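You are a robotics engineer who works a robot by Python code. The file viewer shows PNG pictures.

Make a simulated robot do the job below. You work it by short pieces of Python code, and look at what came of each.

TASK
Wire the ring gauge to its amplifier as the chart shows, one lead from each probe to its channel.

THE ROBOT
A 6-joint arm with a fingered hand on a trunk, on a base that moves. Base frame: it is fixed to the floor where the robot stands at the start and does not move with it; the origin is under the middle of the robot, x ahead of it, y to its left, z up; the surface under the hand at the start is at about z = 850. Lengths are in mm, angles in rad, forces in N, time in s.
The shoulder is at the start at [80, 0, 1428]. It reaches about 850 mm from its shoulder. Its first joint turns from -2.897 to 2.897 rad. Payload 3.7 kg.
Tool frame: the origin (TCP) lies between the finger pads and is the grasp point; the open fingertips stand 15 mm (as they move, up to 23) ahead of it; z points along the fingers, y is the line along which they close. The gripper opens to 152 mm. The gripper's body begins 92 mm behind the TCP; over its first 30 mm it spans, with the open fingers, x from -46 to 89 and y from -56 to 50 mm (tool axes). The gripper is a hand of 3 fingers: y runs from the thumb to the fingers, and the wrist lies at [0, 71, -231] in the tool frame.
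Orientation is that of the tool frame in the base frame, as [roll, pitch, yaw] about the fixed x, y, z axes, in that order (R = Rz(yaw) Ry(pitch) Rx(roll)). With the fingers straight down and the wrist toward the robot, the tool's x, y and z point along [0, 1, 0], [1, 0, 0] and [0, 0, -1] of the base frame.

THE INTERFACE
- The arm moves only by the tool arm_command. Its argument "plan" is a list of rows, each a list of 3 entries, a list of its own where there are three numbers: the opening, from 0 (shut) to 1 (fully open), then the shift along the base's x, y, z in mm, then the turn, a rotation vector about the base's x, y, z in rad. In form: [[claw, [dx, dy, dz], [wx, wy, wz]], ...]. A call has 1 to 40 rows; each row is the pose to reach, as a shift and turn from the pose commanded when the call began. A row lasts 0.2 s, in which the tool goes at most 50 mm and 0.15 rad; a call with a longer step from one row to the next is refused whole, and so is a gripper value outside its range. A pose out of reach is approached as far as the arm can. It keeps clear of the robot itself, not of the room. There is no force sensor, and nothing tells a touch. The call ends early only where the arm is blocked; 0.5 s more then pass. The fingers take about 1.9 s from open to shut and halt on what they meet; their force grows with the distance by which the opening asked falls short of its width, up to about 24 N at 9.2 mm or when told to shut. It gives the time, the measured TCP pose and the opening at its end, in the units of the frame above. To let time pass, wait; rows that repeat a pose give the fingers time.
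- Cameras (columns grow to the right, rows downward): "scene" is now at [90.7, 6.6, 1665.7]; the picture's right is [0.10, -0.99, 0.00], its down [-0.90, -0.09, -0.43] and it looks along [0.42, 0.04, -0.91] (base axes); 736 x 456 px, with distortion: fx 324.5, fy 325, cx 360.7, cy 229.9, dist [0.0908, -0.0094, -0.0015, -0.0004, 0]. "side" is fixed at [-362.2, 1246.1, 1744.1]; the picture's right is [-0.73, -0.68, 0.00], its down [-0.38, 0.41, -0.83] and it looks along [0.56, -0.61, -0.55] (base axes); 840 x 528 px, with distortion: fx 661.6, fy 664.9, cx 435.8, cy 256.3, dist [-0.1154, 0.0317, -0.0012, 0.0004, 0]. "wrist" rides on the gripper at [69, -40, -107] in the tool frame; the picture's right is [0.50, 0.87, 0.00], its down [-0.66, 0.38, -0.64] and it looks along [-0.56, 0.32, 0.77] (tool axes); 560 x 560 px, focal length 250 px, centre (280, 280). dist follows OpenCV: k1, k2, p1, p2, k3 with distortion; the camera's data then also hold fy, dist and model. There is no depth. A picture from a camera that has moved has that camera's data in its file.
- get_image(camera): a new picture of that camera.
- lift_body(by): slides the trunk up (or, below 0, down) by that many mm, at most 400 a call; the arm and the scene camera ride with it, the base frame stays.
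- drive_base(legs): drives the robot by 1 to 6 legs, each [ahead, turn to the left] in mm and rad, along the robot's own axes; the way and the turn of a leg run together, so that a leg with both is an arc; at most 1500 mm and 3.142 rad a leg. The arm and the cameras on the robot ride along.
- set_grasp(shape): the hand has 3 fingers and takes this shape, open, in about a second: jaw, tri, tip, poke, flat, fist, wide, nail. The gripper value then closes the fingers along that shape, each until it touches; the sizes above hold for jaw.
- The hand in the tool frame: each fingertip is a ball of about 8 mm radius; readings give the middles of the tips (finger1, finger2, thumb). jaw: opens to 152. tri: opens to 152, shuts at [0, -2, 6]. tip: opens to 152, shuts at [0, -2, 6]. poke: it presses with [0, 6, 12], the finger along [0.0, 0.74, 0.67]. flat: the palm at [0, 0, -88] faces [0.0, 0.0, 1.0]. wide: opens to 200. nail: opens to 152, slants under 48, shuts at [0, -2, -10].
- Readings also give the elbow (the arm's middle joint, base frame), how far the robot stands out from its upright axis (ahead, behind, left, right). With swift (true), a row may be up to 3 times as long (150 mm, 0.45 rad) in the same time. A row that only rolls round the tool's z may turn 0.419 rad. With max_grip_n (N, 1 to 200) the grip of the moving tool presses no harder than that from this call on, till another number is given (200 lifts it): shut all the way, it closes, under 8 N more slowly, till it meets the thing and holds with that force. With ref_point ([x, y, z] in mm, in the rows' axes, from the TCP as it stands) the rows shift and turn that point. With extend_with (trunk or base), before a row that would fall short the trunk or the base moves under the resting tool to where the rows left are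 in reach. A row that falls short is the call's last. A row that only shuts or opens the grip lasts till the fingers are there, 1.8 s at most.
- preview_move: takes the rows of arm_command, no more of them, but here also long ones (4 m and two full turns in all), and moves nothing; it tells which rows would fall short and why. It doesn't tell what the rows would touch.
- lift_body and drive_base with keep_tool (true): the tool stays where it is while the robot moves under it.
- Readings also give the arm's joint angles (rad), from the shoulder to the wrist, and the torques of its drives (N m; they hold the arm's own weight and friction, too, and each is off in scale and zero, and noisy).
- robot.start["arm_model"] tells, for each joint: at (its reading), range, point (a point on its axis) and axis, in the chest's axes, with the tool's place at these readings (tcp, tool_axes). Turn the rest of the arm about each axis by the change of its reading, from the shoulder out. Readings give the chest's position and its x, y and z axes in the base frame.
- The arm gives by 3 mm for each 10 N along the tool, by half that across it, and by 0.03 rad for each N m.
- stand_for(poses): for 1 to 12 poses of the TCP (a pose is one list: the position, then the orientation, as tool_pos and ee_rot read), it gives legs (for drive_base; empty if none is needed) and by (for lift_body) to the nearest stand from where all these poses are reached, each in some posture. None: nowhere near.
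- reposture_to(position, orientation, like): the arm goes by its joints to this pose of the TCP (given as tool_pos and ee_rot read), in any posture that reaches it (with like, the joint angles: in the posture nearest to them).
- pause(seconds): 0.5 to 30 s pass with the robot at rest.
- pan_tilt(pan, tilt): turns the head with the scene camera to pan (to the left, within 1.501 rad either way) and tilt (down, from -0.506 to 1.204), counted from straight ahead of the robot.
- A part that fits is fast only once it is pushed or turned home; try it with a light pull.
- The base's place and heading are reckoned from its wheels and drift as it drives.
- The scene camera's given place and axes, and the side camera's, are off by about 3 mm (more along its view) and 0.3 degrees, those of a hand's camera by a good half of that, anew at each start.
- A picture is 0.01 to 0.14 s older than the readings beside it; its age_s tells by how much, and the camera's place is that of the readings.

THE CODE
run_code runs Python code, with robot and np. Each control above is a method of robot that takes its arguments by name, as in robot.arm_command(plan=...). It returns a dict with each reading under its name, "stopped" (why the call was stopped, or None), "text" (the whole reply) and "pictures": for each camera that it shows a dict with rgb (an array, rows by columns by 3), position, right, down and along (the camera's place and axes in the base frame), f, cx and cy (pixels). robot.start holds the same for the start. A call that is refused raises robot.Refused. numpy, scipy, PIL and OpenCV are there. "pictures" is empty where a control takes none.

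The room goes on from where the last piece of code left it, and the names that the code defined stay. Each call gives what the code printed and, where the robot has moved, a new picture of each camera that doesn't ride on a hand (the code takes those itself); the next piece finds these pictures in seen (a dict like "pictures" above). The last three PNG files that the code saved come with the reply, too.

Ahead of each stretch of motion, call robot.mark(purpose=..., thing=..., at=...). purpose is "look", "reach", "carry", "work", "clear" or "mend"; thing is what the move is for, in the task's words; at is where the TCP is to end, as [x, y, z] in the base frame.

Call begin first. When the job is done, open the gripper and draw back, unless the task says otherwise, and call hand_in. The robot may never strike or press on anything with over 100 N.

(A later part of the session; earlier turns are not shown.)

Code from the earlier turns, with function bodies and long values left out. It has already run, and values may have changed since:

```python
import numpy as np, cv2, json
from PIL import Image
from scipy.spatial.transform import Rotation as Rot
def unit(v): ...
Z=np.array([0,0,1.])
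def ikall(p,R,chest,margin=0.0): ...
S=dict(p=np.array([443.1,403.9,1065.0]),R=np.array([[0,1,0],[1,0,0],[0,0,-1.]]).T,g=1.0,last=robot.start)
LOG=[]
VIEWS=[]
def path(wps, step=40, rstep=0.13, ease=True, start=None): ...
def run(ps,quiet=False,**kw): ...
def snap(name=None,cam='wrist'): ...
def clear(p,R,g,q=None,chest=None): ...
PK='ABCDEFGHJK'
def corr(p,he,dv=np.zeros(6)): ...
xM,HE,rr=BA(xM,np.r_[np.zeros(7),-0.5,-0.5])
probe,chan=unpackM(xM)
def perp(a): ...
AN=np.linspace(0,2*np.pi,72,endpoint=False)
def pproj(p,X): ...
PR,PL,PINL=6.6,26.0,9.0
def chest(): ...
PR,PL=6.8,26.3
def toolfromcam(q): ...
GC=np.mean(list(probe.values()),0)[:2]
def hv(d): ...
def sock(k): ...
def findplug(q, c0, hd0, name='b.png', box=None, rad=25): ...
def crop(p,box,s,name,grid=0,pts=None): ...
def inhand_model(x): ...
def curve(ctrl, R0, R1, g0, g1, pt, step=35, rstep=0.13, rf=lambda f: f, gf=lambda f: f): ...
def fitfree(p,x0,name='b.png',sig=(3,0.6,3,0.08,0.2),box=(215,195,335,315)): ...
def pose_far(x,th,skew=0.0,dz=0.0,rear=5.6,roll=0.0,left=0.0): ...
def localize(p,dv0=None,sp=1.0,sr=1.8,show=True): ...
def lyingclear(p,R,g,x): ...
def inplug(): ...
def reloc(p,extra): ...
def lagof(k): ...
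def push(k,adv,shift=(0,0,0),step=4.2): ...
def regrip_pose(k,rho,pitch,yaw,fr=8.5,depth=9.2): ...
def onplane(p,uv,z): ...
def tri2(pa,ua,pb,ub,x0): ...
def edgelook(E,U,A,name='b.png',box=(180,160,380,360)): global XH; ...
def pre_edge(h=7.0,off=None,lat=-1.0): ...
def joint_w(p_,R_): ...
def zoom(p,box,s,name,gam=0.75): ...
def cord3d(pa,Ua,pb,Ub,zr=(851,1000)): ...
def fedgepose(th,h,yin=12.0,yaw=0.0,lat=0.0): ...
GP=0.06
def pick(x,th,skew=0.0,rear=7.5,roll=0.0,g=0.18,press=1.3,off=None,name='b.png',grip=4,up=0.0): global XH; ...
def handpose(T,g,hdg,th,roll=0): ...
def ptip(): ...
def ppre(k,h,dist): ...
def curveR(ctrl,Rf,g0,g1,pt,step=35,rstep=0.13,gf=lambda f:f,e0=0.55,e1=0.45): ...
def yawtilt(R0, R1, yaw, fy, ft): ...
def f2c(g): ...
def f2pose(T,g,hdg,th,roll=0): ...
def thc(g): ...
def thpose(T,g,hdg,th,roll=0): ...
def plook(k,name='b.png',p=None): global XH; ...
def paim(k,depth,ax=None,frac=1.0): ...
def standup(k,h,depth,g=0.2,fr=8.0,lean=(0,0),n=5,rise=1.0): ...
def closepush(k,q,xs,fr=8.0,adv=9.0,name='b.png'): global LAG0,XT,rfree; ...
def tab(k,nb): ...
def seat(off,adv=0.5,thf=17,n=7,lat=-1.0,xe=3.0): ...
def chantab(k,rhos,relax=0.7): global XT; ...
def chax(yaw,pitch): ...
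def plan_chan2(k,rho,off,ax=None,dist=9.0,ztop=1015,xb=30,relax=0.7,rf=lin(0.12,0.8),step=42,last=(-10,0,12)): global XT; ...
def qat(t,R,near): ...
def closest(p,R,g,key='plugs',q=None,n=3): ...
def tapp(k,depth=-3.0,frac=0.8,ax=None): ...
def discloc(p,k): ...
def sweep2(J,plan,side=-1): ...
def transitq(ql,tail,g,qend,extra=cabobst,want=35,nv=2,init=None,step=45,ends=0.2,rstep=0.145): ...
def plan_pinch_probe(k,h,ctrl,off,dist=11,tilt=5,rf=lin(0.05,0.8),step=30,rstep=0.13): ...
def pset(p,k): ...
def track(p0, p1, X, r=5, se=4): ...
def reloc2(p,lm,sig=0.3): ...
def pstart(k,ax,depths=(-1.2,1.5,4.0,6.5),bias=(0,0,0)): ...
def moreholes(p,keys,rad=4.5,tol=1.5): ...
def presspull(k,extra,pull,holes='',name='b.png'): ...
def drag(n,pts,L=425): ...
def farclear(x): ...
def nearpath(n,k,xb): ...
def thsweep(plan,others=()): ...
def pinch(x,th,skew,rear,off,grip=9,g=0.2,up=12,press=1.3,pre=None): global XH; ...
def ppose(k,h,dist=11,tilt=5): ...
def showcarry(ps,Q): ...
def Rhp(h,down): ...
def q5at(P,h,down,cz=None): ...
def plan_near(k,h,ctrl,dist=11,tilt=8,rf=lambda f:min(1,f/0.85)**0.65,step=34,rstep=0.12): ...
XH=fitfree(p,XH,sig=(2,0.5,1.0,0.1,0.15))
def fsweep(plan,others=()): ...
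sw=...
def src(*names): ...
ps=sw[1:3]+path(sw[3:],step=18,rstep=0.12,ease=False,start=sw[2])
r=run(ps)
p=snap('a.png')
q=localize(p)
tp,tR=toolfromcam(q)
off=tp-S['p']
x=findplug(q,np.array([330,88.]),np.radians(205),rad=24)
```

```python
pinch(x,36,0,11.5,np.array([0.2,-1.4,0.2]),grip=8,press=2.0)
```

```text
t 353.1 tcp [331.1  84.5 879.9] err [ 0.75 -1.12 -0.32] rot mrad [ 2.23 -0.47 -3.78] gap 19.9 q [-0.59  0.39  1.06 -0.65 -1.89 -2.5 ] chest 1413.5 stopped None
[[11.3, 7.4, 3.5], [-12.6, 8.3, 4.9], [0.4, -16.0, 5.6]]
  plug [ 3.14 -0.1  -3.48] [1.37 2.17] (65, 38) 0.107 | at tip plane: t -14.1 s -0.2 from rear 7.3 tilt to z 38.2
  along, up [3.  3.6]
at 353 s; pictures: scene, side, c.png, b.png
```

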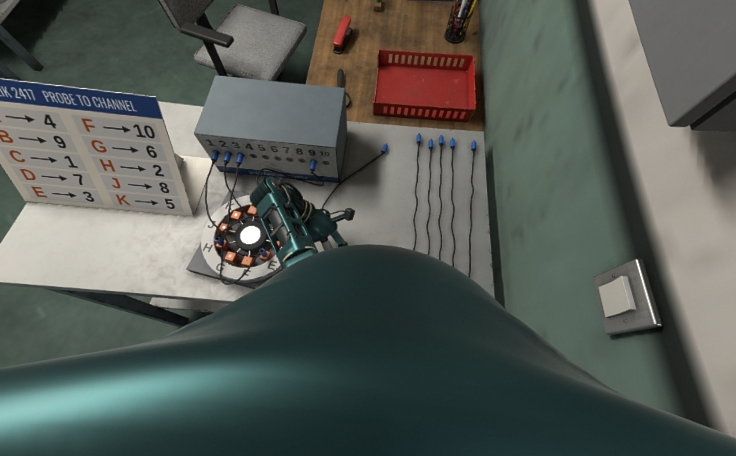

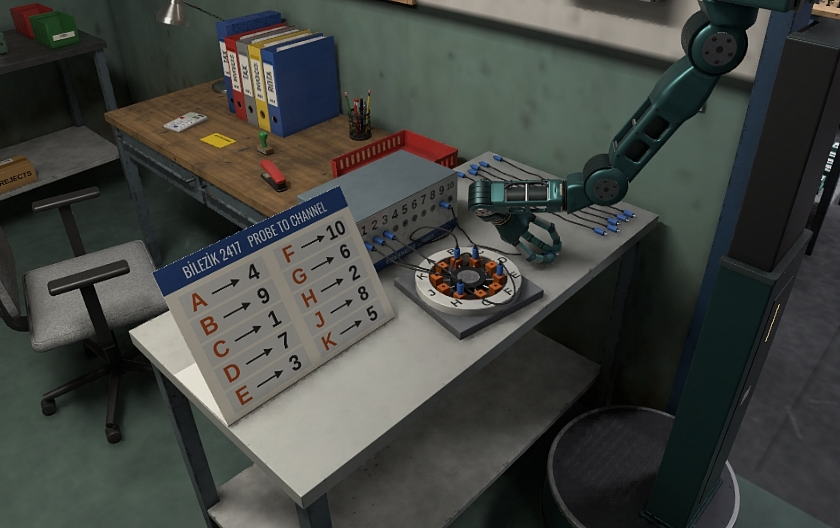

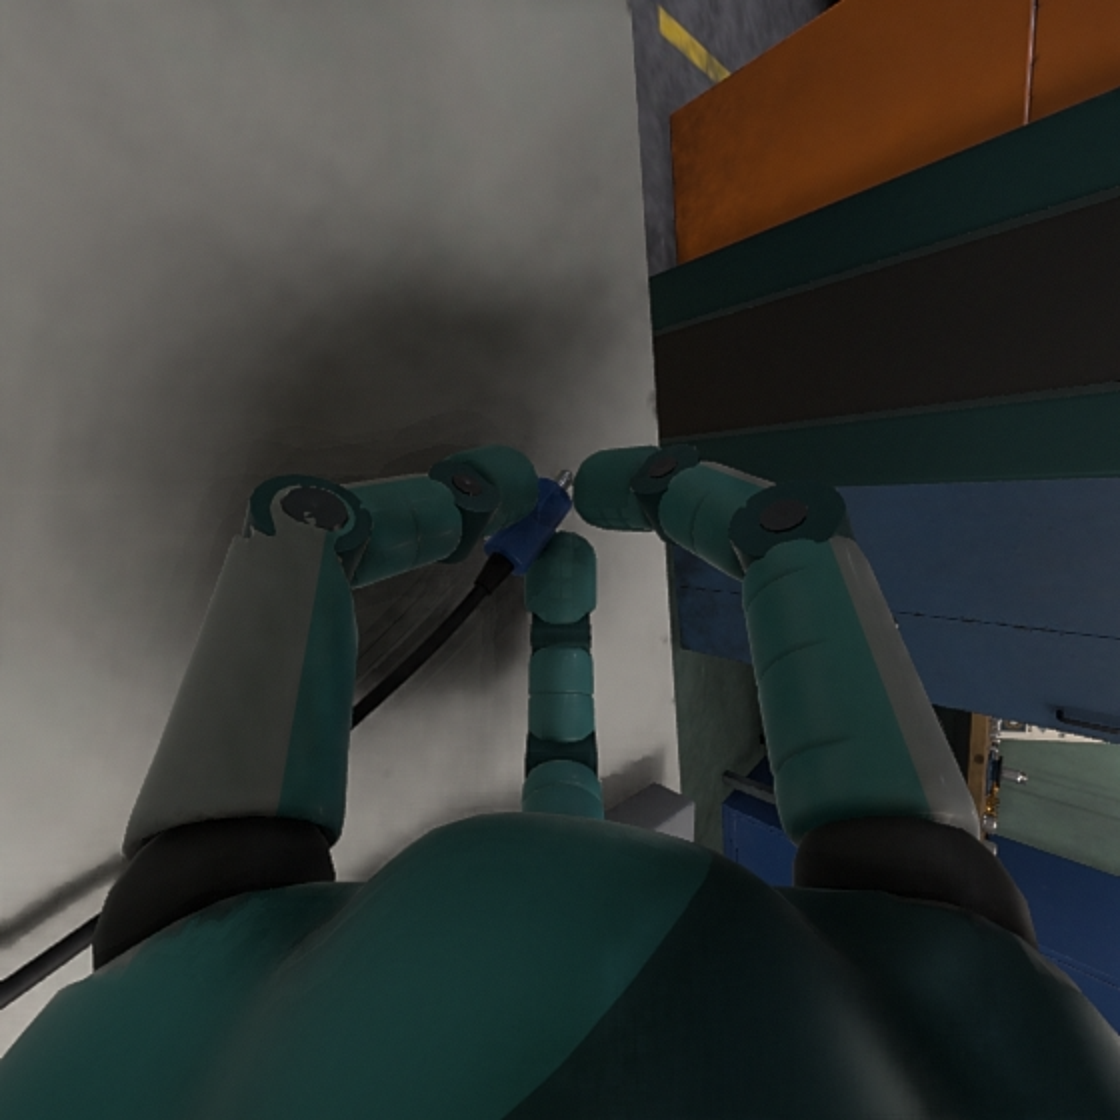

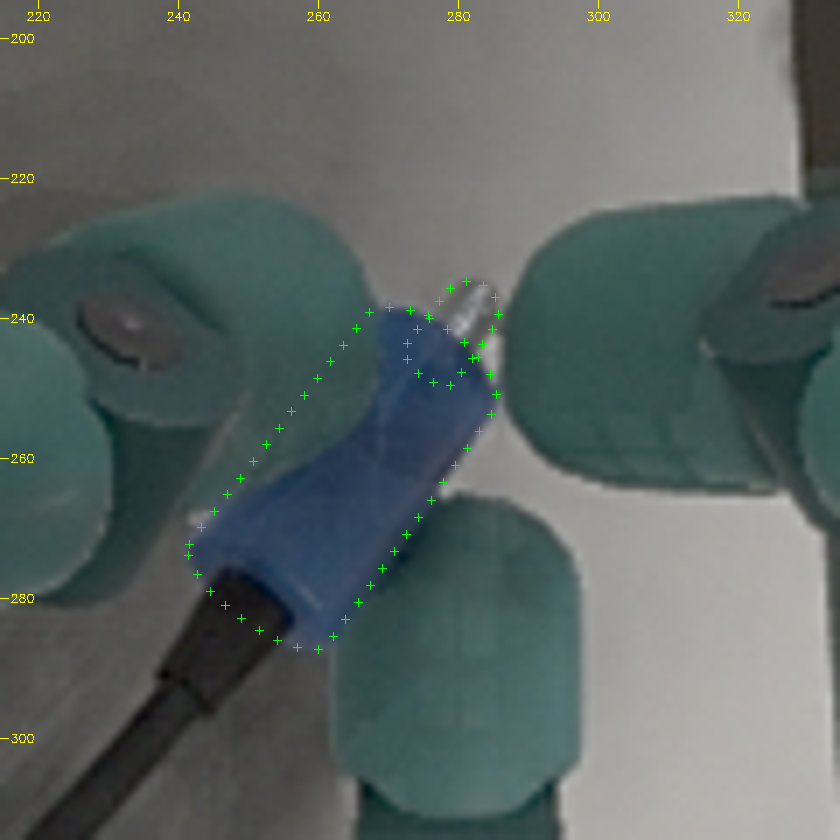

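```python
for i,r in list(enumerate(LOG))[-60:]:
    f=np.array(r['fingertips']); 
    if r['finger_gap']<24: print(i,r['clock'],np.round(r['tool_pos']),r['finger_gap'],f.tolist(),'d %.1f'%np.linalg.norm(f[1]-f[2]))
```

```text
130 220.0 [ 612.   98. 1028.] 12.7 [[13.0, 7.5, 6.8], [-13.2, 6.7, 6.0], [0.2, -15.3, 6.4]] d 25.8
132 225.0 [552. 108. 878.] 20.1 [[12.3, 7.1, 4.1], [-13.5, 8.1, 5.3], [-0.6, -17.2, 5.5]] d 28.4
133 227.3 [566.  89. 983.] 20.7 [[12.3, 7.1, 4.1], [-13.5, 8.1, 5.3], [0.5, -15.8, 5.4]] d 27.7
134 228.7 [ 611.   95. 1029.] 12.7 [[11.9, 6.3, 6.2], [-11.5, 6.8, 5.9], [-0.2, -14.7, 5.5]] d 24.3
138 237.4 [570.  74. 880.] 20.6 [[12.8, 6.8, 4.3], [-13.2, 8.3, 5.0], [0.6, -16.1, 4.9]] d 28.0
139 239.9 [459. 134. 949.] 10.0 [[8.2, 5.7, 5.3], [-8.8, 4.9, 5.2], [0.0, -10.9, 5.3]] d 18.1
142 246.2 [562.  86. 881.] 19.3 [[12.2, 7.2, 3.9], [-12.9, 7.8, 5.5], [-0.1, -16.4, 4.6]] d 27.4
143 247.8 [506.  79. 916.] 19.3 [[12.2, 7.2, 3.9], [-12.9, 7.8, 5.5], [-0.1, -16.4, 4.6]] d 27.4
144 249.8 [406. 138. 958.] 16.5 [[9.6, 5.7, 3.5], [-14.1, 7.2, 6.4], [0.2, -14.4, 4.9]] d 25.9
145 251.6 [354. 253. 932.] 16.5 [[9.6, 5.7, 3.5], [-13.4, 7.7, 6.3], [0.2, -14.4, 4.9]] d 26.0
146 252.2 [355. 256. 923.] 16.5 [[9.6, 5.7, 3.5], [-13.4, 7.7, 6.3], [0.2, -14.4, 4.9]] d 26.0
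147 253.3 [354. 254. 916.] 16.5 [[8.9, 4.9, 3.2], [-11.8, 7.2, 5.0], [-0.1, -13.9, 4.8]] d 24.1
148 254.2 [355. 254. 914.] 15.7 [[4.4, 1.9, 0.7], [-12.1, 7.1, 4.2], [-0.5, -12.9, 5.4]] d 23.2
150 258.0 [348. 265. 919.] 12.2 [[10.7, 6.6, 4.2], [-12.1, 6.9, 4.3], [-0.3, -10.6, 5.0]] d 21.1
151 258.7 [349. 265. 914.] 12.4 [[10.7, 6.6, 4.2], [-12.1, 6.9, 4.3], [-0.3, -10.6, 5.0]] d 21.1
152 259.6 [347. 264. 914.] 12.5 [[10.7, 6.6, 4.2], [-12.1, 6.9, 4.3], [-0.3, -10.6, 5.0]] d 21.1
153 261.0 [348. 265. 917.] 11.4 [[10.5, 6.4, 5.1], [-11.8, 7.4, 5.7], [-0.3, -11.9, 4.5]] d 22.5
155 266.4 [787. -38. 995.] 23.4 [[17.8, 9.7, 5.7], [-18.2, 10.0, 6.5], [-0.3, -21.2, 6.8]] d 36.0
156 268.3 [787. -37. 888.] 23.4 [[17.8, 9.7, 5.7], [-18.2, 10.0, 6.5], [-0.3, -21.2, 6.8]] d 36.0
157 270.3 [789. -34. 879.] 16.2 [[10.4, 5.4, 4.1], [-13.5, 8.3, 5.5], [0.3, -15.2, 5.4]] d 27.3
158 272.2 [790. -36. 981.] 16.1 [[10.4, 5.4, 4.1], [-13.5, 8.3, 5.5], [0.3, -15.2, 5.4]] d 27.3
159 274.9 [ 609.   91. 1028.] 15.4 [[9.4, 5.4, 3.6], [-13.2, 7.5, 5.8], [-0.2, -14.2, 4.5]] d 25.3
160 275.9 [ 612.  102. 1026.] 15.6 [[9.4, 5.4, 3.6], [-13.2, 7.5, 5.8], [0.5, -13.6, 5.3]] d 25.2
161 277.5 [ 609.  109. 1016.] 15.8 [[11.7, 6.4, 5.1], [-13.8, 6.9, 4.6], [0.5, -13.6, 5.3]] d 25.0
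162 281.6 [550. 430. 986.] 14.3 [[10.8, 5.8, 4.6], [-11.1, 6.4, 5.0], [-0.1, -11.8, 4.8]] d 21.3
163 290.5 [564. 429. 946.] 14.4 [[10.8, 5.8, 4.6], [-11.1, 6.4, 5.0], [-0.1, -11.8, 4.8]] d 21.3
164 299.1 [568. 433. 946.] 14.4 [[10.8, 5.8, 4.6], [-11.5, 6.9, 5.7], [-0.1, -11.8, 4.8]] d 21.9
165 300.7 [575. 432. 948.] 14.1 [[9.8, 6.1, 4.3], [-12.0, 6.2, 5.3], [0.1, -11.7, 3.5]] d 21.7
166 301.4 [582. 434. 947.] 14.1 [[9.8, 6.1, 4.3], [-12.0, 6.2, 5.3], [0.1, -11.7, 3.5]] d 21.7
167 302.7 [581. 434. 947.] 14.2 [[9.8, 6.1, 4.3], [-10.8, 6.3, 5.0], [-0.1, -12.1, 4.4]] d 21.3
171 317.1 [392.  60. 880.] 18.6 [[9.4, 5.6, 3.6], [-12.8, 7.6, 5.8], [-0.3, -15.9, 4.9]] d 26.6
172 319.3 [402. 145. 976.] 17.1 [[9.2, 4.9, 3.3], [-12.5, 7.4, 5.8], [-0.3, -15.9, 4.9]] d 26.3
173 321.1 [419. 240. 934.] 15.5 [[8.1, 3.6, 2.4], [-12.5, 7.4, 5.8], [-0.7, -15.2, 4.7]] d 25.5
174 322.2 [424. 238. 924.] 15.6 [[7.8, 5.2, 3.5], [-12.5, 7.4, 5.8], [-0.7, -15.2, 4.7]] d 25.5
175 323.5 [423. 240. 918.] 15.4 [[5.9, 2.8, 3.2], [-12.5, 7.4, 5.8], [-0.7, -15.2, 4.7]] d 25.5
176 324.2 [424. 240. 917.] 13.3 [[1.8, 0.4, 0.3], [-11.8, 5.7, 5.6], [-0.4, -14.1, 4.1]] d 22.9
178 327.9 [428. 249. 920.] 12.0 [[9.5, 4.6, 3.5], [-10.9, 6.3, 5.4], [0.4, -14.0, 6.0]] d 23.2
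179 329.7 [427. 250. 919.] 11.1 [[10.1, 5.7, 5.1], [-10.7, 5.2, 6.0], [0.4, -14.0, 6.0]] d 22.2
184 339.3 [304. -68. 882.] 17.4 [[4.9, 3.2, 1.1], [-11.8, 6.9, 4.3], [0.1, -14.3, 5.6]] d 24.3
185 341.8 [306.  93. 949.] 14.3 [[3.0, 2.3, 0.5], [-11.1, 6.8, 4.9], [0.1, -14.3, 5.6]] d 23.9
186 345.8 [378. 233. 993.] 9.3 [[8.5, 4.9, 5.0], [-10.5, 6.3, 4.8], [0.6, -11.3, 5.3]] d 20.8
189 353.1 [331.  84. 880.] 19.9 [[11.3, 7.4, 3.5], [-12.6, 8.3, 4.9], [0.4, -16.0, 5.6]] d 27.6
at 353 s; pictures: none, as the robot has not moved
```

```python
ctrl=lambda a,b:[a+[0,15,90],np.array([345,215,1040.]),np.array([440,315,1020.]),b+[0,0,50]]
for h in (220,235):
    print(h); ps=plan_near('A',h,ctrl,tilt=8,step=30)
```

```text
220
rows 16 min clearance {'table': (13, 0), 'gauge': (14, 15), 'plugs': (11, 15), 'tip': (16, 15)}
  path (329, 85, 883) (328, 93, 910) (333, 118, 948) (346, 161, 983) (369, 209, 1003) (400, 257, 1006) (435, 297, 988) (456, 315, 944)
  q range [-0.86  0.15  1.19 -0.77 -2.   -2.55] [-0.59  0.34  2.08 -0.63 -1.13 -1.69]
   [332  87 873] down 1 f1 hd 216 q5 -1.90 tip 23
   [332  90 884] down 7 f1 hd 217 q5 -1.93 tip 31
   [332  96 901] down 14 f1 hd 217 q5 -1.95 tip 45
   [334 107 920] down 21 f1 hd 218 q5 -1.98 tip 62
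   [338 123 940] down 27 f1 hd 218 q5 -1.99 tip 80
   [344 144 960] down 34 f1 hd 218 q5 -2.00 tip 94
   [353 167 976] down 40 f1 hd 218 q5 -1.99 tip 84
   [364 191 989] down 45 f1 hd 218 q5 -1.96 tip 81
   [377 215 998] down 51 f1 hd 219 q5 -1.91 tip 70
   [ 392  240 1003] down 56 f1 hd 219 q5 -1.84 tip 63
   [ 408  264 1004] down 61 f1 hd 219 q5 -1.74 tip 52
   [426 286 999] down 67 f1 hd 219 q5 -1.61 tip 50
   [443 305 988] down 74 f1 hd 219 q5 -1.45 tip 38
   [457 317 971] down 80 f1 hd 219 q5 -1.27 tip 33
   [465 322 945] down 81 f1 hd 219 q5 -1.16 tip 29
   [466 323 932] down 81 f1 hd 219 q5 -1.13 tip 16
235
rows 16 min clearance {'table': (13, 0), 'gauge': (14, 15), 'plugs': (1, 15), 'tip': (16, 15)}
  path (329, 85, 883) (329, 92, 909) (333, 117, 947) (347, 159, 982) (370, 207, 1003) (401, 255, 1006) (437, 296, 988) (458, 313, 944)
  q range [-0.76  0.12  1.19 -0.65 -1.97 -2.61] [-0.59  0.34  2.11 -0.43 -0.92 -2.05]
   [332  87 873] down 1 f1 hd 218 q5 -1.90 tip 23
   [332  90 884] down 7 f1 hd 220 q5 -1.92 tip 31
   [332  96 900] down 14 f1 hd 221 q5 -1.94 tip 45
   [334 107 919] down 20 f1 hd 223 q5 -1.95 tip 61
   [338 122 939] down 27 f1 hd 224 q5 -1.97 tip 79
   [344 143 959] down 33 f1 hd 225 q5 -1.97 tip 95
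   [353 166 976] down 39 f1 hd 226 q5 -1.95 tip 85
   [364 190 989] down 45 f1 hd 227 q5 -1.92 tip 81
   [377 215 998] down 50 f1 hd 228 q5 -1.86 tip 71
   [ 392  240 1003] down 56 f1 hd 229 q5 -1.77 tip 63
   [ 408  264 1004] down 61 f1 hd 230 q5 -1.65 tip 51
   [426 286 999] down 67 f1 hd 231 q5 -1.50 tip 49
   [443 305 988] down 74 f1 hd 233 q5 -1.31 tip 37
   [457 317 971] down 80 f1 hd 234 q5 -1.09 tip 33
   [465 322 945] down 81 f1 hd 235 q5 -0.96 tip 29
   [466 323 932] down 81 f1 hd 235 q5 -0.92 tip 16
at 353 s; pictures: none, as the robot has not moved
```

```python
ctrl=lambda a,b:[a+[2,20,75],np.array([352,215,1035.]),np.array([440,315,1020.]),b+[0,0,50]]
ps=plan_near('A',224,ctrl,tilt=8,step=30,rf=lambda f:min(1,f/0.8)**0.58)
```

```text
rows 16 min clearance {'table': (12, 0), 'gauge': (14, 15), 'plugs': (9, 15), 'tip': (16, 15)}
  path (329, 85, 881) (329, 90, 899) (332, 111, 930) (344, 150, 967) (366, 199, 993) (396, 248, 1003) (432, 293, 990) (457, 314, 945)
  q range [-0.83  0.1   1.19 -0.71 -1.92 -2.54] [-0.59  0.34  2.14 -0.58 -1.06 -1.77]
   [332  87 871] down 1 f1 hd 217 q5 -1.90 tip 21
   [332  89 878] down 8 f1 hd 218 q5 -1.90 tip 25
   [333  94 889] down 15 f1 hd 218 q5 -1.91 tip 34
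   [334 102 905] down 21 f1 hd 219 q5 -1.91 tip 46
   [337 116 923] down 28 f1 hd 220 q5 -1.92 tip 62
   [343 134 942] down 35 f1 hd 220 q5 -1.92 tip 79
   [351 157 961] down 41 f1 hd 221 q5 -1.91 tip 80
   [361 181 977] down 47 f1 hd 221 q5 -1.88 tip 72
   [374 206 989] down 53 f1 hd 221 q5 -1.84 tip 71
   [388 231 997] down 58 f1 hd 222 q5 -1.77 tip 62
   [ 404  256 1001] down 64 f1 hd 222 q5 -1.67 tip 49
   [422 280 999] down 69 f1 hd 223 q5 -1.54 tip 47
   [440 301 990] down 76 f1 hd 223 q5 -1.38 tip 39
   [456 316 973] down 81 f1 hd 224 q5 -1.19 tip 33
   [465 322 945] down 81 f1 hd 224 q5 -1.10 tip 29
   [466 323 932] down 81 f1 hd 224 q5 -1.06 tip 16
at 353 s; pictures: none, as the robot has not moved
```

```python
robot.mark(purpose='carry',thing='plug of lead A-4 to probe A',at=ps[-1][0].tolist())
rest=ps[14:]; r=run(ps[:14]); print(r['fingertips']); p=snap('a.png'); XH=fitfree(p,XH,sig=(2,0.5,1.5,0.1,0.2)); print(np.round(inplug(),1)); q=localize(p); tp,tR=toolfromcam(q); print(tp-S['p'])
```

```text
t 356.6 tcp [447.8 306.8 971.6] err [-0.51 -1.62 -0.51] rot mrad [1.25 4.16 1.59] gap 14.6 q [-0.83  0.13  1.87 -0.66 -1.19 -1.88] chest 1413.5 stopped None
[[6.1, 3.2, 2.3], [-12.1, 7.8, 5.1], [0.3, -15.0, 6.1]]
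  plug [ 4.49 -0.24 -4.79] [-1.95  8.83] (38, 37) 0.174 | at tip plane: t -17.2 s 0.1 from rear 4.1 tilt to z 44.9
[3.7 5.4]
  loc ['A', 'D', 'F', 4] dv [-0.05 -1.    0.57  0.62 -0.89 -1.09] maxres 0.55
[-0.91 -1.14  1.57]
at 357 s; pictures: scene, side, a.png, b.png
```

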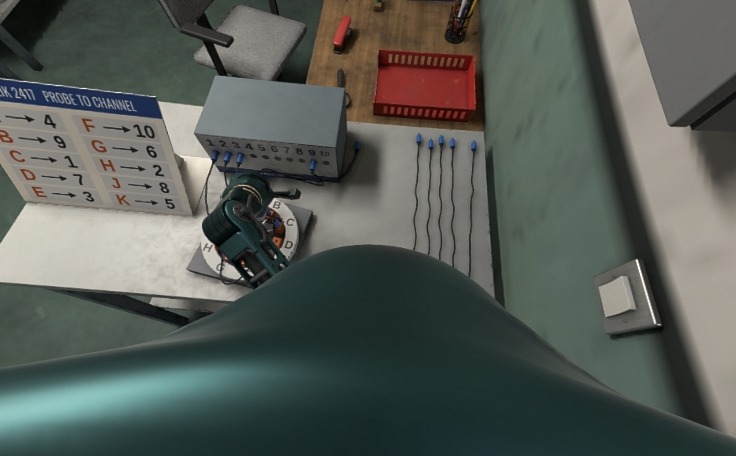

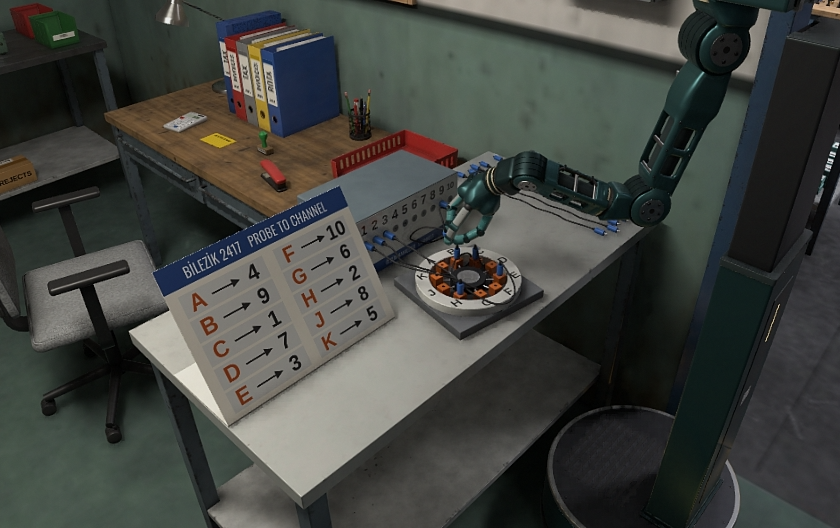

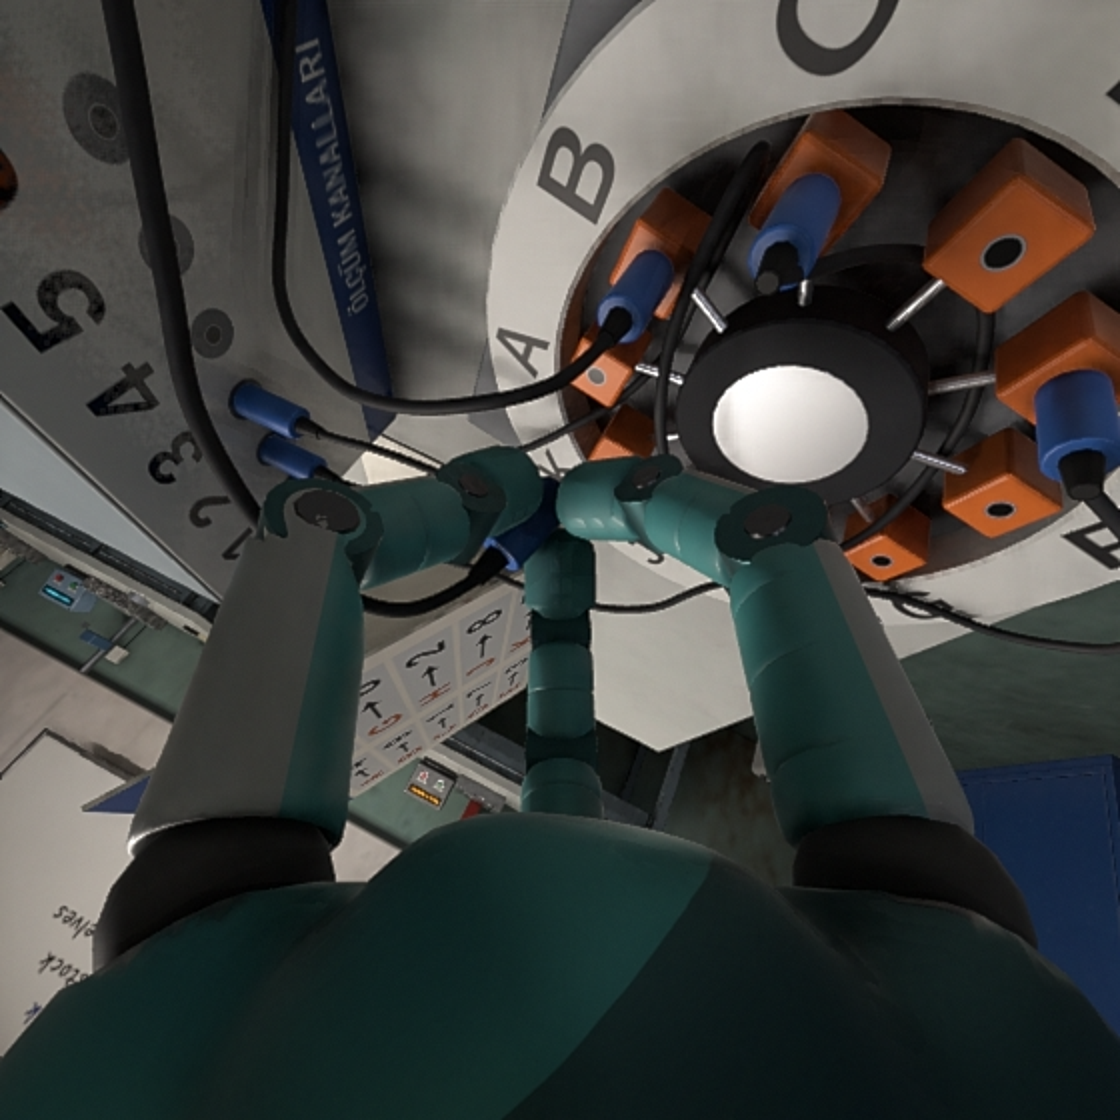

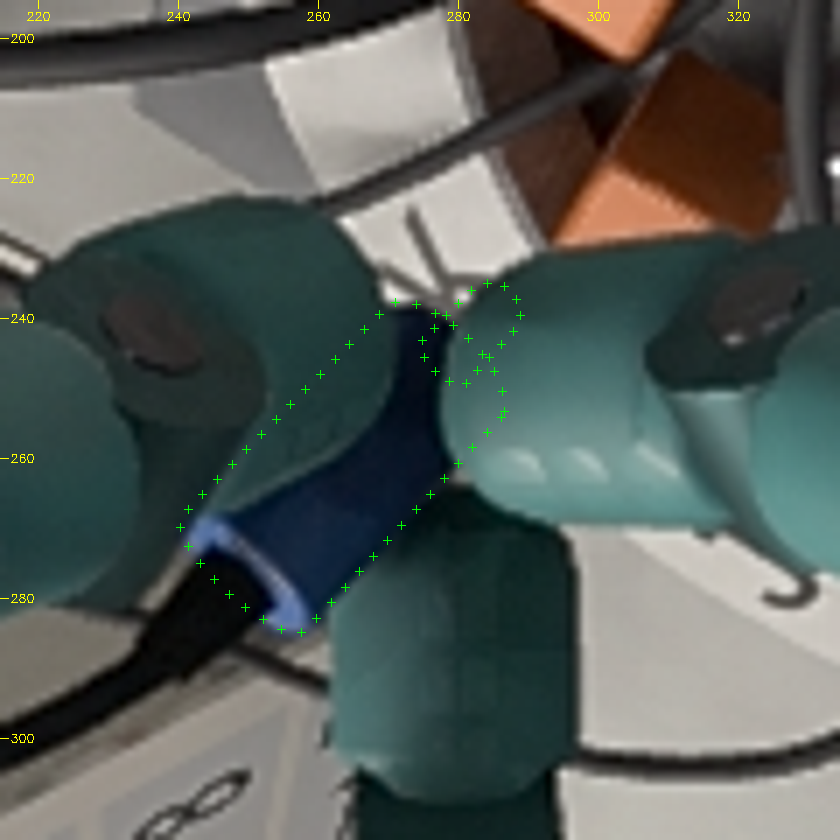

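```python
S['true']=(tp,tR); tip,a=ptip(); print(tR@a)
for tl in (3,5,7):
    ax=unit(-Z*np.cos(np.radians(tl))+hv(224)*np.sin(np.radians(tl)))
    pn,Rn=paim('A',-3.2,ax,1.0); of=tp-S['p']
    print(tl,pn.round(1),{k:round(float(v),1) for k,v in clear(pn+of,Rn,GP).items() if v<30})
    pn,Rn=paim('A',4,ax,1.0); print('   ',{k:round(float(v),1) for k,v in clear(pn+of,Rn,GP).items() if v<30})
print(sock('A'))
```

```text
[-0.22 -0.14 -0.97]
3 [456.6 313.7 920.9] {'gauge': 2.4, 'plugs': 5.2}
    {'gauge': -4.8, 'plugs': 5.2}
5 [457.2 314.4 921.4] {'gauge': 3.2, 'plugs': 5.4}
    {'gauge': -4.0, 'plugs': 5.1}
7 [457.9 315.  921.8] {'gauge': 3.9, 'plugs': 6.1}
    {'gauge': -3.2, 'plugs': 5.1}
(array([465.6 , 322.89, 895.77]), array([-0., -0., -1.]))
at 357 s; pictures: none, as the robot has not moved
```

```python
tl=6; AX=unit(-Z*np.cos(np.radians(tl))+hv(220)*np.sin(np.radians(tl)))
pn,Rn=paim('A',-3.5,AX,1.0); p0=S['p'].copy()
t0=p0+S['R']@tip; t1=pn+Rn@tip
ps=curve([t0,t1+[0,0,22],t1],S['R'],Rn,GP,GP,tip,step=20,rstep=0.08,rf=lambda f:min(1,f*1.3)); print(len(ps))
r=run(ps); print(r['fingertips']); rfree=r; d,aw=plook('A')
```

```text
4
t 358.0 tcp [458.8 312.7 922.8] err [ 1.07 -1.9   0.91] rot mrad [-1.21 -0.65  5.59] gap 13.9 q [-0.84  0.05  1.66 -0.9  -0.87 -1.54] chest 1413.5 stopped None
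[[8.2, 4.7, 4.5], [-13.3, 7.8, 4.1], [0.3, -15.0, 6.1]]
  plug [ 4.87 -0.55 -5.26] [-2.63  9.02] (32, 36) 0.156 | at tip plane: t -17.9 s -0.1 from rear 3.2 tilt to z 45.1
  loc: none
  inplug [4. 6.] tip-hole lateral [1.84 1.29 0.  ] depth -1.34 tilt 6.2 [-0.09 -0.06 -0.99] tcp-cmd [ 0.79 -0.84 -0.22]
at 358 s; pictures: scene, side, c.png, b.png
```

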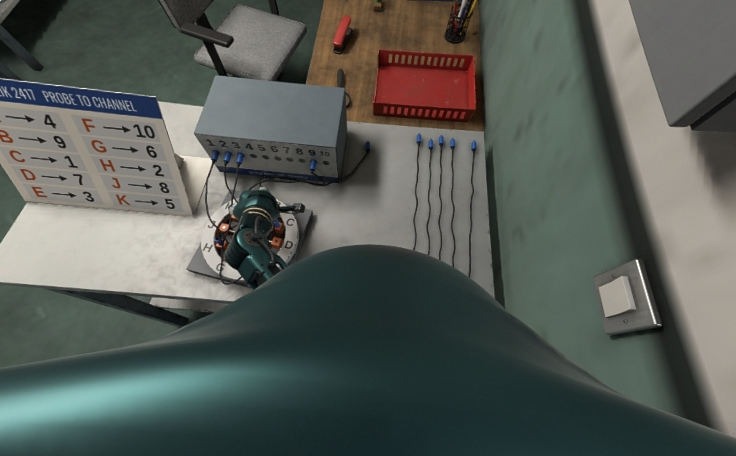

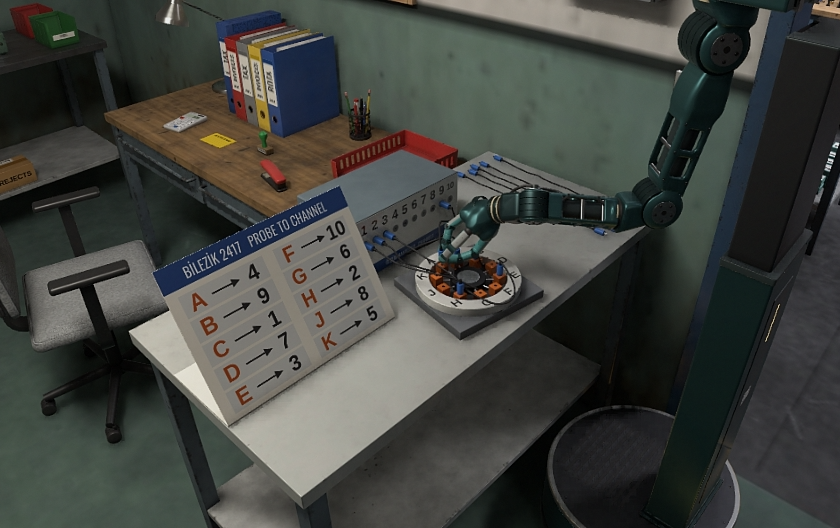

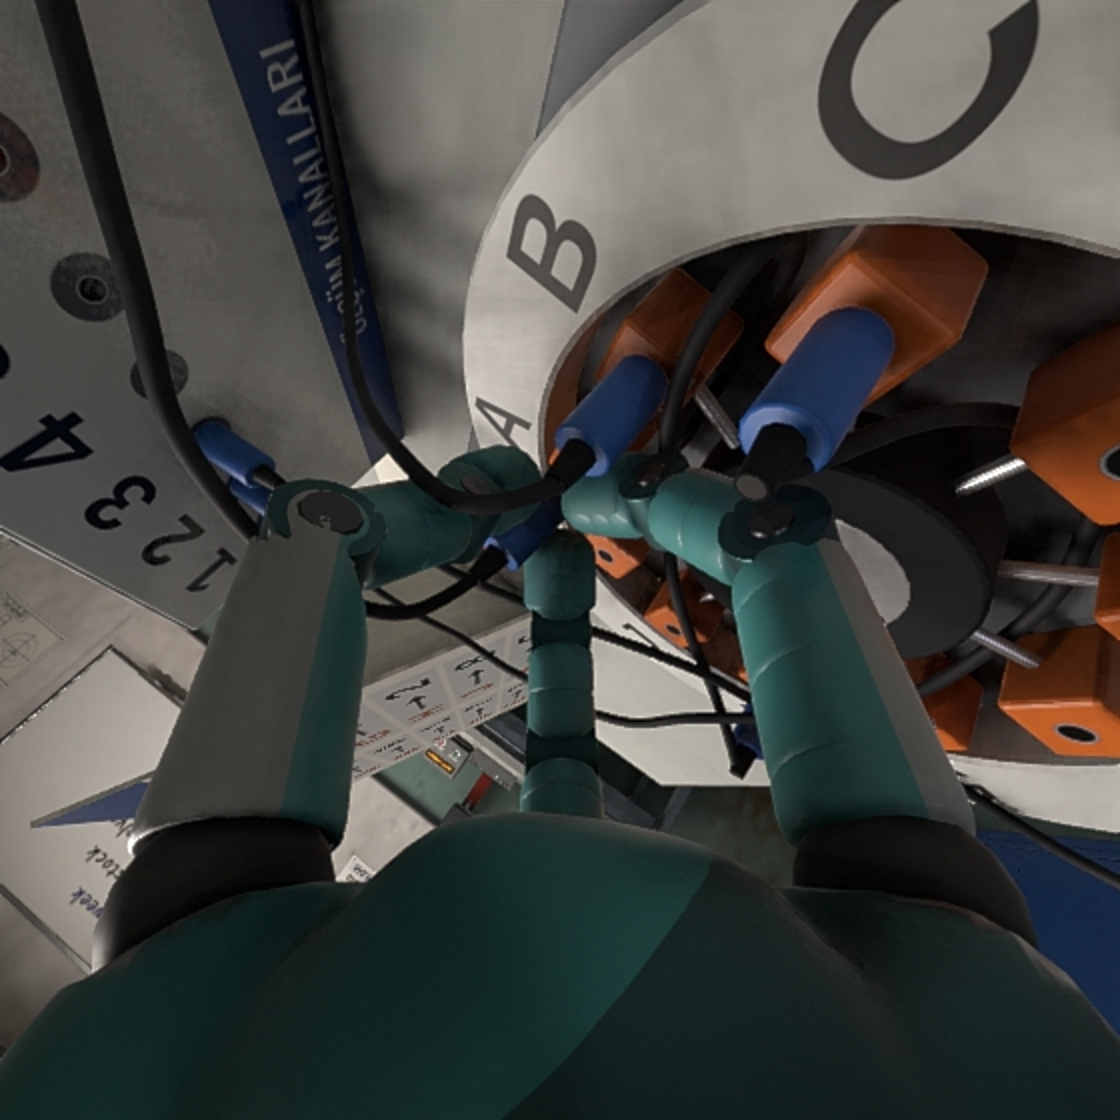

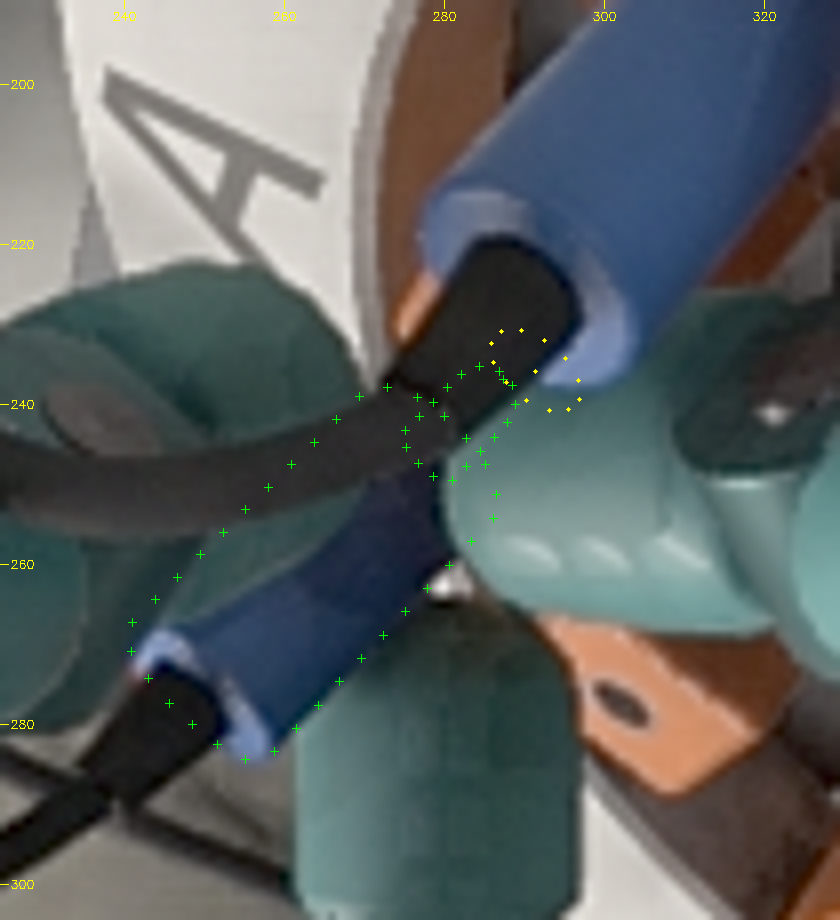

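```python
p=VIEWS[-1]; p0v=VIEWS[-2]
q=corr(p,HE,p['dv'])
for k in ['K','J','G','F','D',4,5,6]: print(k,pproj(q,sock(k)[0])[0].round(1))
moreholes(p,['K','J','F',5],rad=4,tol=4)
d,aw=pset(p,'A')
q=corr(p,HE,p['dv'])
def ring(k):
    c,ax=sock(k); e1,e2=perp(ax); return pproj(q,[c+4.05*(np.cos(t)*e1+np.sin(t)*e2) for t in AN[::6]]+[c])
ims=[]
for k in ['K','J','F',5,'D',6]:
    u=pproj(q,sock(k)[0])[0].astype(int); u=np.clip(u,20,539); ims.append(crop(p,(u[0]-20,u[1]-20,u[0]+20,u[1]+20),9,'a.png',20,ring(k)))
Image.fromarray(np.vstack([np.hstack(ims[:3]),np.hstack(ims[3:])])).save('a.png')
```

```text
K [303.1 278.9]
J [337.3 315.8]
G [456.6 367.3]
F [540.8 368.9]
D [573.8 233.1]
4 [ 78.5 187.7]
5 [ 43.5 143.9]
6 [-10.6  76.1]
    K [303.1 278.9] [-0.8  -1.24]
    J [337.3 315.8] [-1.03 -1.32]
    F [540.8 368.9] [-0.27 -1.76]
    5 [ 43.5 143.9] [0.18 2.29]
  reloc [-1.1   0.22  0.4   0.86 -1.06 -1.8 ] 3.636863366998284
  tip-hole lateral [1.06 1.54 0.  ] depth -1.88 tilt 6.1 [-0.09 -0.06 -0.99] tcp-cmd [-0.04 -0.6   0.3 ]
at 358 s; pictures: a.png
```

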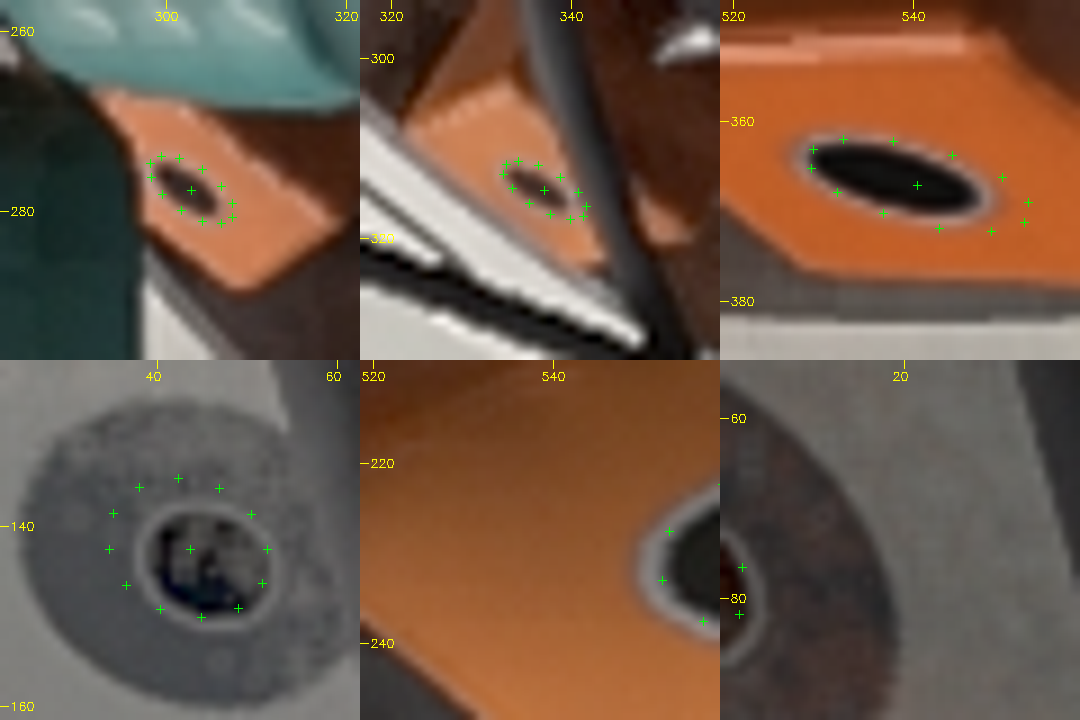

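```python
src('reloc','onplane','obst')
q0=corr(p0v,HE,p0v['dv'])
good=[(i,v) for i,v in enumerate(VIEWS) if len(v.get('ob',[]))>=3]
print(len(VIEWS),[(i,[k for k,_ in v['ob']]) for i,v in good[-14:]])
```

```text
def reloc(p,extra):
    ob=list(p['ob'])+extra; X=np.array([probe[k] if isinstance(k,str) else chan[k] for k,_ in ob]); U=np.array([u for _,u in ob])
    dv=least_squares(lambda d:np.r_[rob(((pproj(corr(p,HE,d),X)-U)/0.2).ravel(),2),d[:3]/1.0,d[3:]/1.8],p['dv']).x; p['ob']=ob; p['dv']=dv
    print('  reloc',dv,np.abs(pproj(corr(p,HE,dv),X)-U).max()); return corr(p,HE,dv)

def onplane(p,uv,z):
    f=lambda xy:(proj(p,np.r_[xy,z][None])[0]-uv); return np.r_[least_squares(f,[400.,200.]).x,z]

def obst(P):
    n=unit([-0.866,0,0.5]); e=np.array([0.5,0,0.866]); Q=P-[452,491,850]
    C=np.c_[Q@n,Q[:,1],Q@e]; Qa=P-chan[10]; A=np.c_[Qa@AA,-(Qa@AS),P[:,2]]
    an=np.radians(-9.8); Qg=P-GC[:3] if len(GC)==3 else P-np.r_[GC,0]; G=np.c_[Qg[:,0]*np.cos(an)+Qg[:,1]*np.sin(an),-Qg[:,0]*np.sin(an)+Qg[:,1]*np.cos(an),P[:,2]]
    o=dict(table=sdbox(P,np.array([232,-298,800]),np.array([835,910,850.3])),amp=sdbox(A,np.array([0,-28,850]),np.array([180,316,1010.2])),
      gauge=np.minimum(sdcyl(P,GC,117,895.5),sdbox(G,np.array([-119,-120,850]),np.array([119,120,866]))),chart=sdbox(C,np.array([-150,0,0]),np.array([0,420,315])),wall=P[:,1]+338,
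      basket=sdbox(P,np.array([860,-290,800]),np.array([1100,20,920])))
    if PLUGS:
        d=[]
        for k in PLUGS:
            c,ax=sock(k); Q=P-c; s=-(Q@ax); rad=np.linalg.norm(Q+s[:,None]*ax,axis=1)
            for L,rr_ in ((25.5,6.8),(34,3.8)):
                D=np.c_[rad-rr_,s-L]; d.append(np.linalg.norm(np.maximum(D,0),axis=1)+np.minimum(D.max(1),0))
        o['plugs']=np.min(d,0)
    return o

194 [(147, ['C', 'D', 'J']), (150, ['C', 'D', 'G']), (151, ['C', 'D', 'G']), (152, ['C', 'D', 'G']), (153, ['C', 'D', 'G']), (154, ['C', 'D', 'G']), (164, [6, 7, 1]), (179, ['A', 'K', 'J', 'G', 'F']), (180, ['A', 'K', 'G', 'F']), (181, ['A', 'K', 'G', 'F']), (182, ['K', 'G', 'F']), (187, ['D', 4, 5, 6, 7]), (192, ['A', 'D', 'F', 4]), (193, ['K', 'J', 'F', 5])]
at 358 s; pictures: none, as the robot has not moved
```

```python
def rect(v,c,z,r=14,st=0.25):
    q_=corr(v,HE,v['dv']); g=np.arange(-r,r+0.01,st); G=np.stack(np.meshgrid(g,g),-1).reshape(-1,2); P=np.c_[np.array(c)+G,np.full(len(G),z)]
    uv=pproj(q_,P).astype(np.float32).reshape(len(g),len(g),2); return cv2.remap(v['rgb'],uv[...,0],uv[...,1],cv2.INTER_CUBIC)
LET={k:GC[:2]+unit(np.r_[probe[k][:2]-GC[:2],0])[:2]*101.5 for k in PK}
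p['ob']=[]; p['dv']=np.zeros(6)
reloc(p,[('K',np.array([302.3,277.7])),('J',np.array([336.3,314.5])),('F',np.array([537.6,366.3]))])
rows_=[]
for k in 'ABC':
    rows_.append(np.hstack([rect(VIEWS[i],LET[k],895.5,r=18) for i in (179,180,181,187,192,193)]))
im=np.vstack(rows_); im=cv2.resize(im,None,fx=1.6,fy=1.6); 
n=im.shape[1]//6
for i in range(6):
    for j in range(3): cv2.drawMarker(im,(int(n*(i+0.5)),int(im.shape[0]/3*(j+0.5))),(255,0,0),cv2.MARKER_CROSS,150,1)
Image.fromarray(im).save('a.png')
```

```text
reloc [-0.93 -0.54  0.7   0.06  0.45  0.57] 0.04118876238453595
at 358 s; pictures: a.png
```

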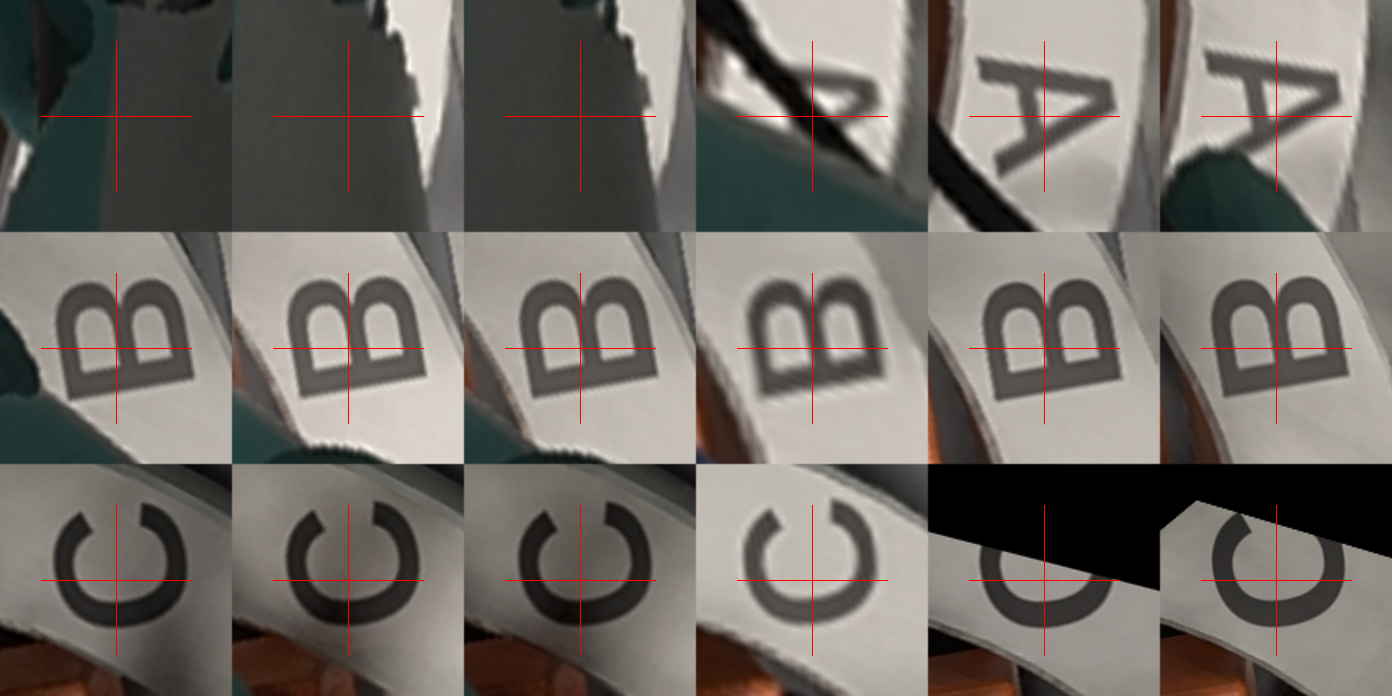

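```python
lm=track(p0v,p,[np.r_[LET['A']+[2,-5],895.5],np.r_[LET['B'],895.5]],r=6)+track(VIEWS[180],p,[np.r_[LET['C']+[0,3],895.5]],r=7)
reloc2(p,lm); d,aw=pset(p,'A')
# refit of the plug in the hand, with the pitch held near the earlier full view
for sg in (0.2,0.05):
    X2=fitfree(p,np.array([4.49,-0.24,-4.79,np.radians(-1.95),np.radians(8.83)]),sig=(2,0.5,1.5,0.1,sg),name='b.png',box=(225,225,305,305))
    c_,a_=inhand_model(X2)[:2]; print(S['true'][0]+S['true'][1]@(c_+a_*(PL/2+PINL))-sock('A')[0])
```

```text
[498.8 322.3 895.5] [ 1.  -0.6] 0.99
    [486.  265.5 895.5] [ 1.4 -0.6] 0.98
    [441.  224.9 895.5] [0.8 0.8] 0.88
  dv [-0.85 -0.68  1.22 -0.65 -1.84  1.29] 0.57
  tip-hole lateral [0.98 0.6  0.  ] depth -2.53 tilt 6.1 [-0.09 -0.06 -0.99] tcp-cmd [-0.11 -1.53  0.96]
  plug [ 4.87 -0.55 -5.26] [-2.63  9.02] (32, 36) 0.156 | at tip plane: t -17.9 s -0.1 from rear 3.2 tilt to z 45.1
[0.98 0.6  2.53]
  plug [ 4.88 -0.54 -5.26] [-2.61  9.04] (32, 36) 0.159 | at tip plane: t -17.9 s -0.1 from rear 3.2 tilt to z 45.1
[0.98 0.58 2.53]
at 358 s; pictures: b.png
```

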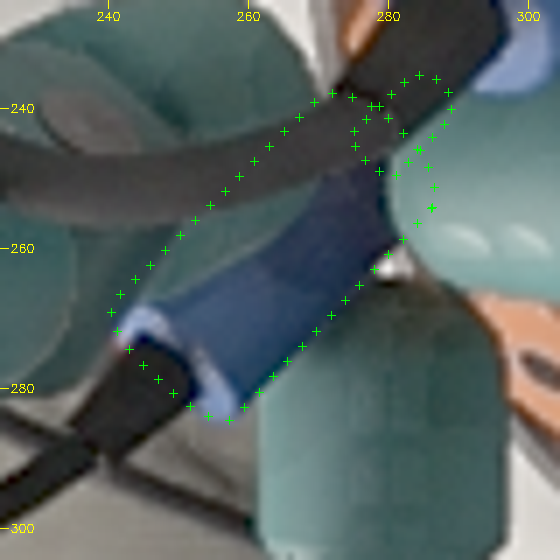

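```python
pA=p; d,aw=pstart('A',aw,depths=(-1.0,1.5,4.0,6.0))
p=VIEWS[-1]; p['dv']=pA['dv'].copy(); p['ob']=[]
lm=track(p0v,p,[np.r_[LET['A']+[2,-5],895.5],np.r_[LET['B'],895.5]],r=6)+track(pA,p,[probe['K'],probe['J'],probe['F']],r=5)
reloc2(p,lm); d,aw=pset(p,'A')
```

```text
t 359.4 tcp [457.3 314.1 915.2] err [1.07 0.47 1.8 ] rot mrad [-0.22 -0.78  6.59] gap 14.6 q [-0.84  0.05  1.64 -0.92 -0.86 -1.51] chest 1413.5 stopped None
  force [ 2.14  1.66 -4.61] [[6.2, 3.8, 1.3], [-11.7, 6.2, 4.9], [-0.1, -15.0, 5.9]]
  plug [ 3.69 -0.43 -5.38] [-2.5   3.68] (27, 37) 0.157 | at tip plane: t -16.8 s -0.1 from rear 5.2 tilt to z 39.8
  loc [5] dv [ 0.09 -0.41 -0.96 -0.39  0.5  -0.25] maxres 0.02
  inplug [3.3 5.6] tip-hole lateral [2.11 2.25 0.  ] depth 2.91 tilt 1.3 [-0.02  0.   -1.  ] tcp-cmd [ 0.97 -0.34  2.94]
    [498.8 322.3 895.5] [-1.   1.6] 0.99
    [486.  265.5 895.5] [-1.8  1.4] 0.97
    [446.6 361.7 895.8] [-1.2  2. ] 0.46
    [408.3 382.  895.8] [0.  2.4] 0.93
    [327.  303.1 895.8] [1.8 4.4] 0.99
  dv [-0.4  -0.07 -0.79 -0.31 -1.88  0.74] 0.29
  tip-hole lateral [1.69 2.63 0.  ] depth 2.65 tilt 1.1 [-0.02  0.   -1.  ] tcp-cmd [0.51 0.03 3.18]
at 359 s; pictures: scene, side, c.png, b.png
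```

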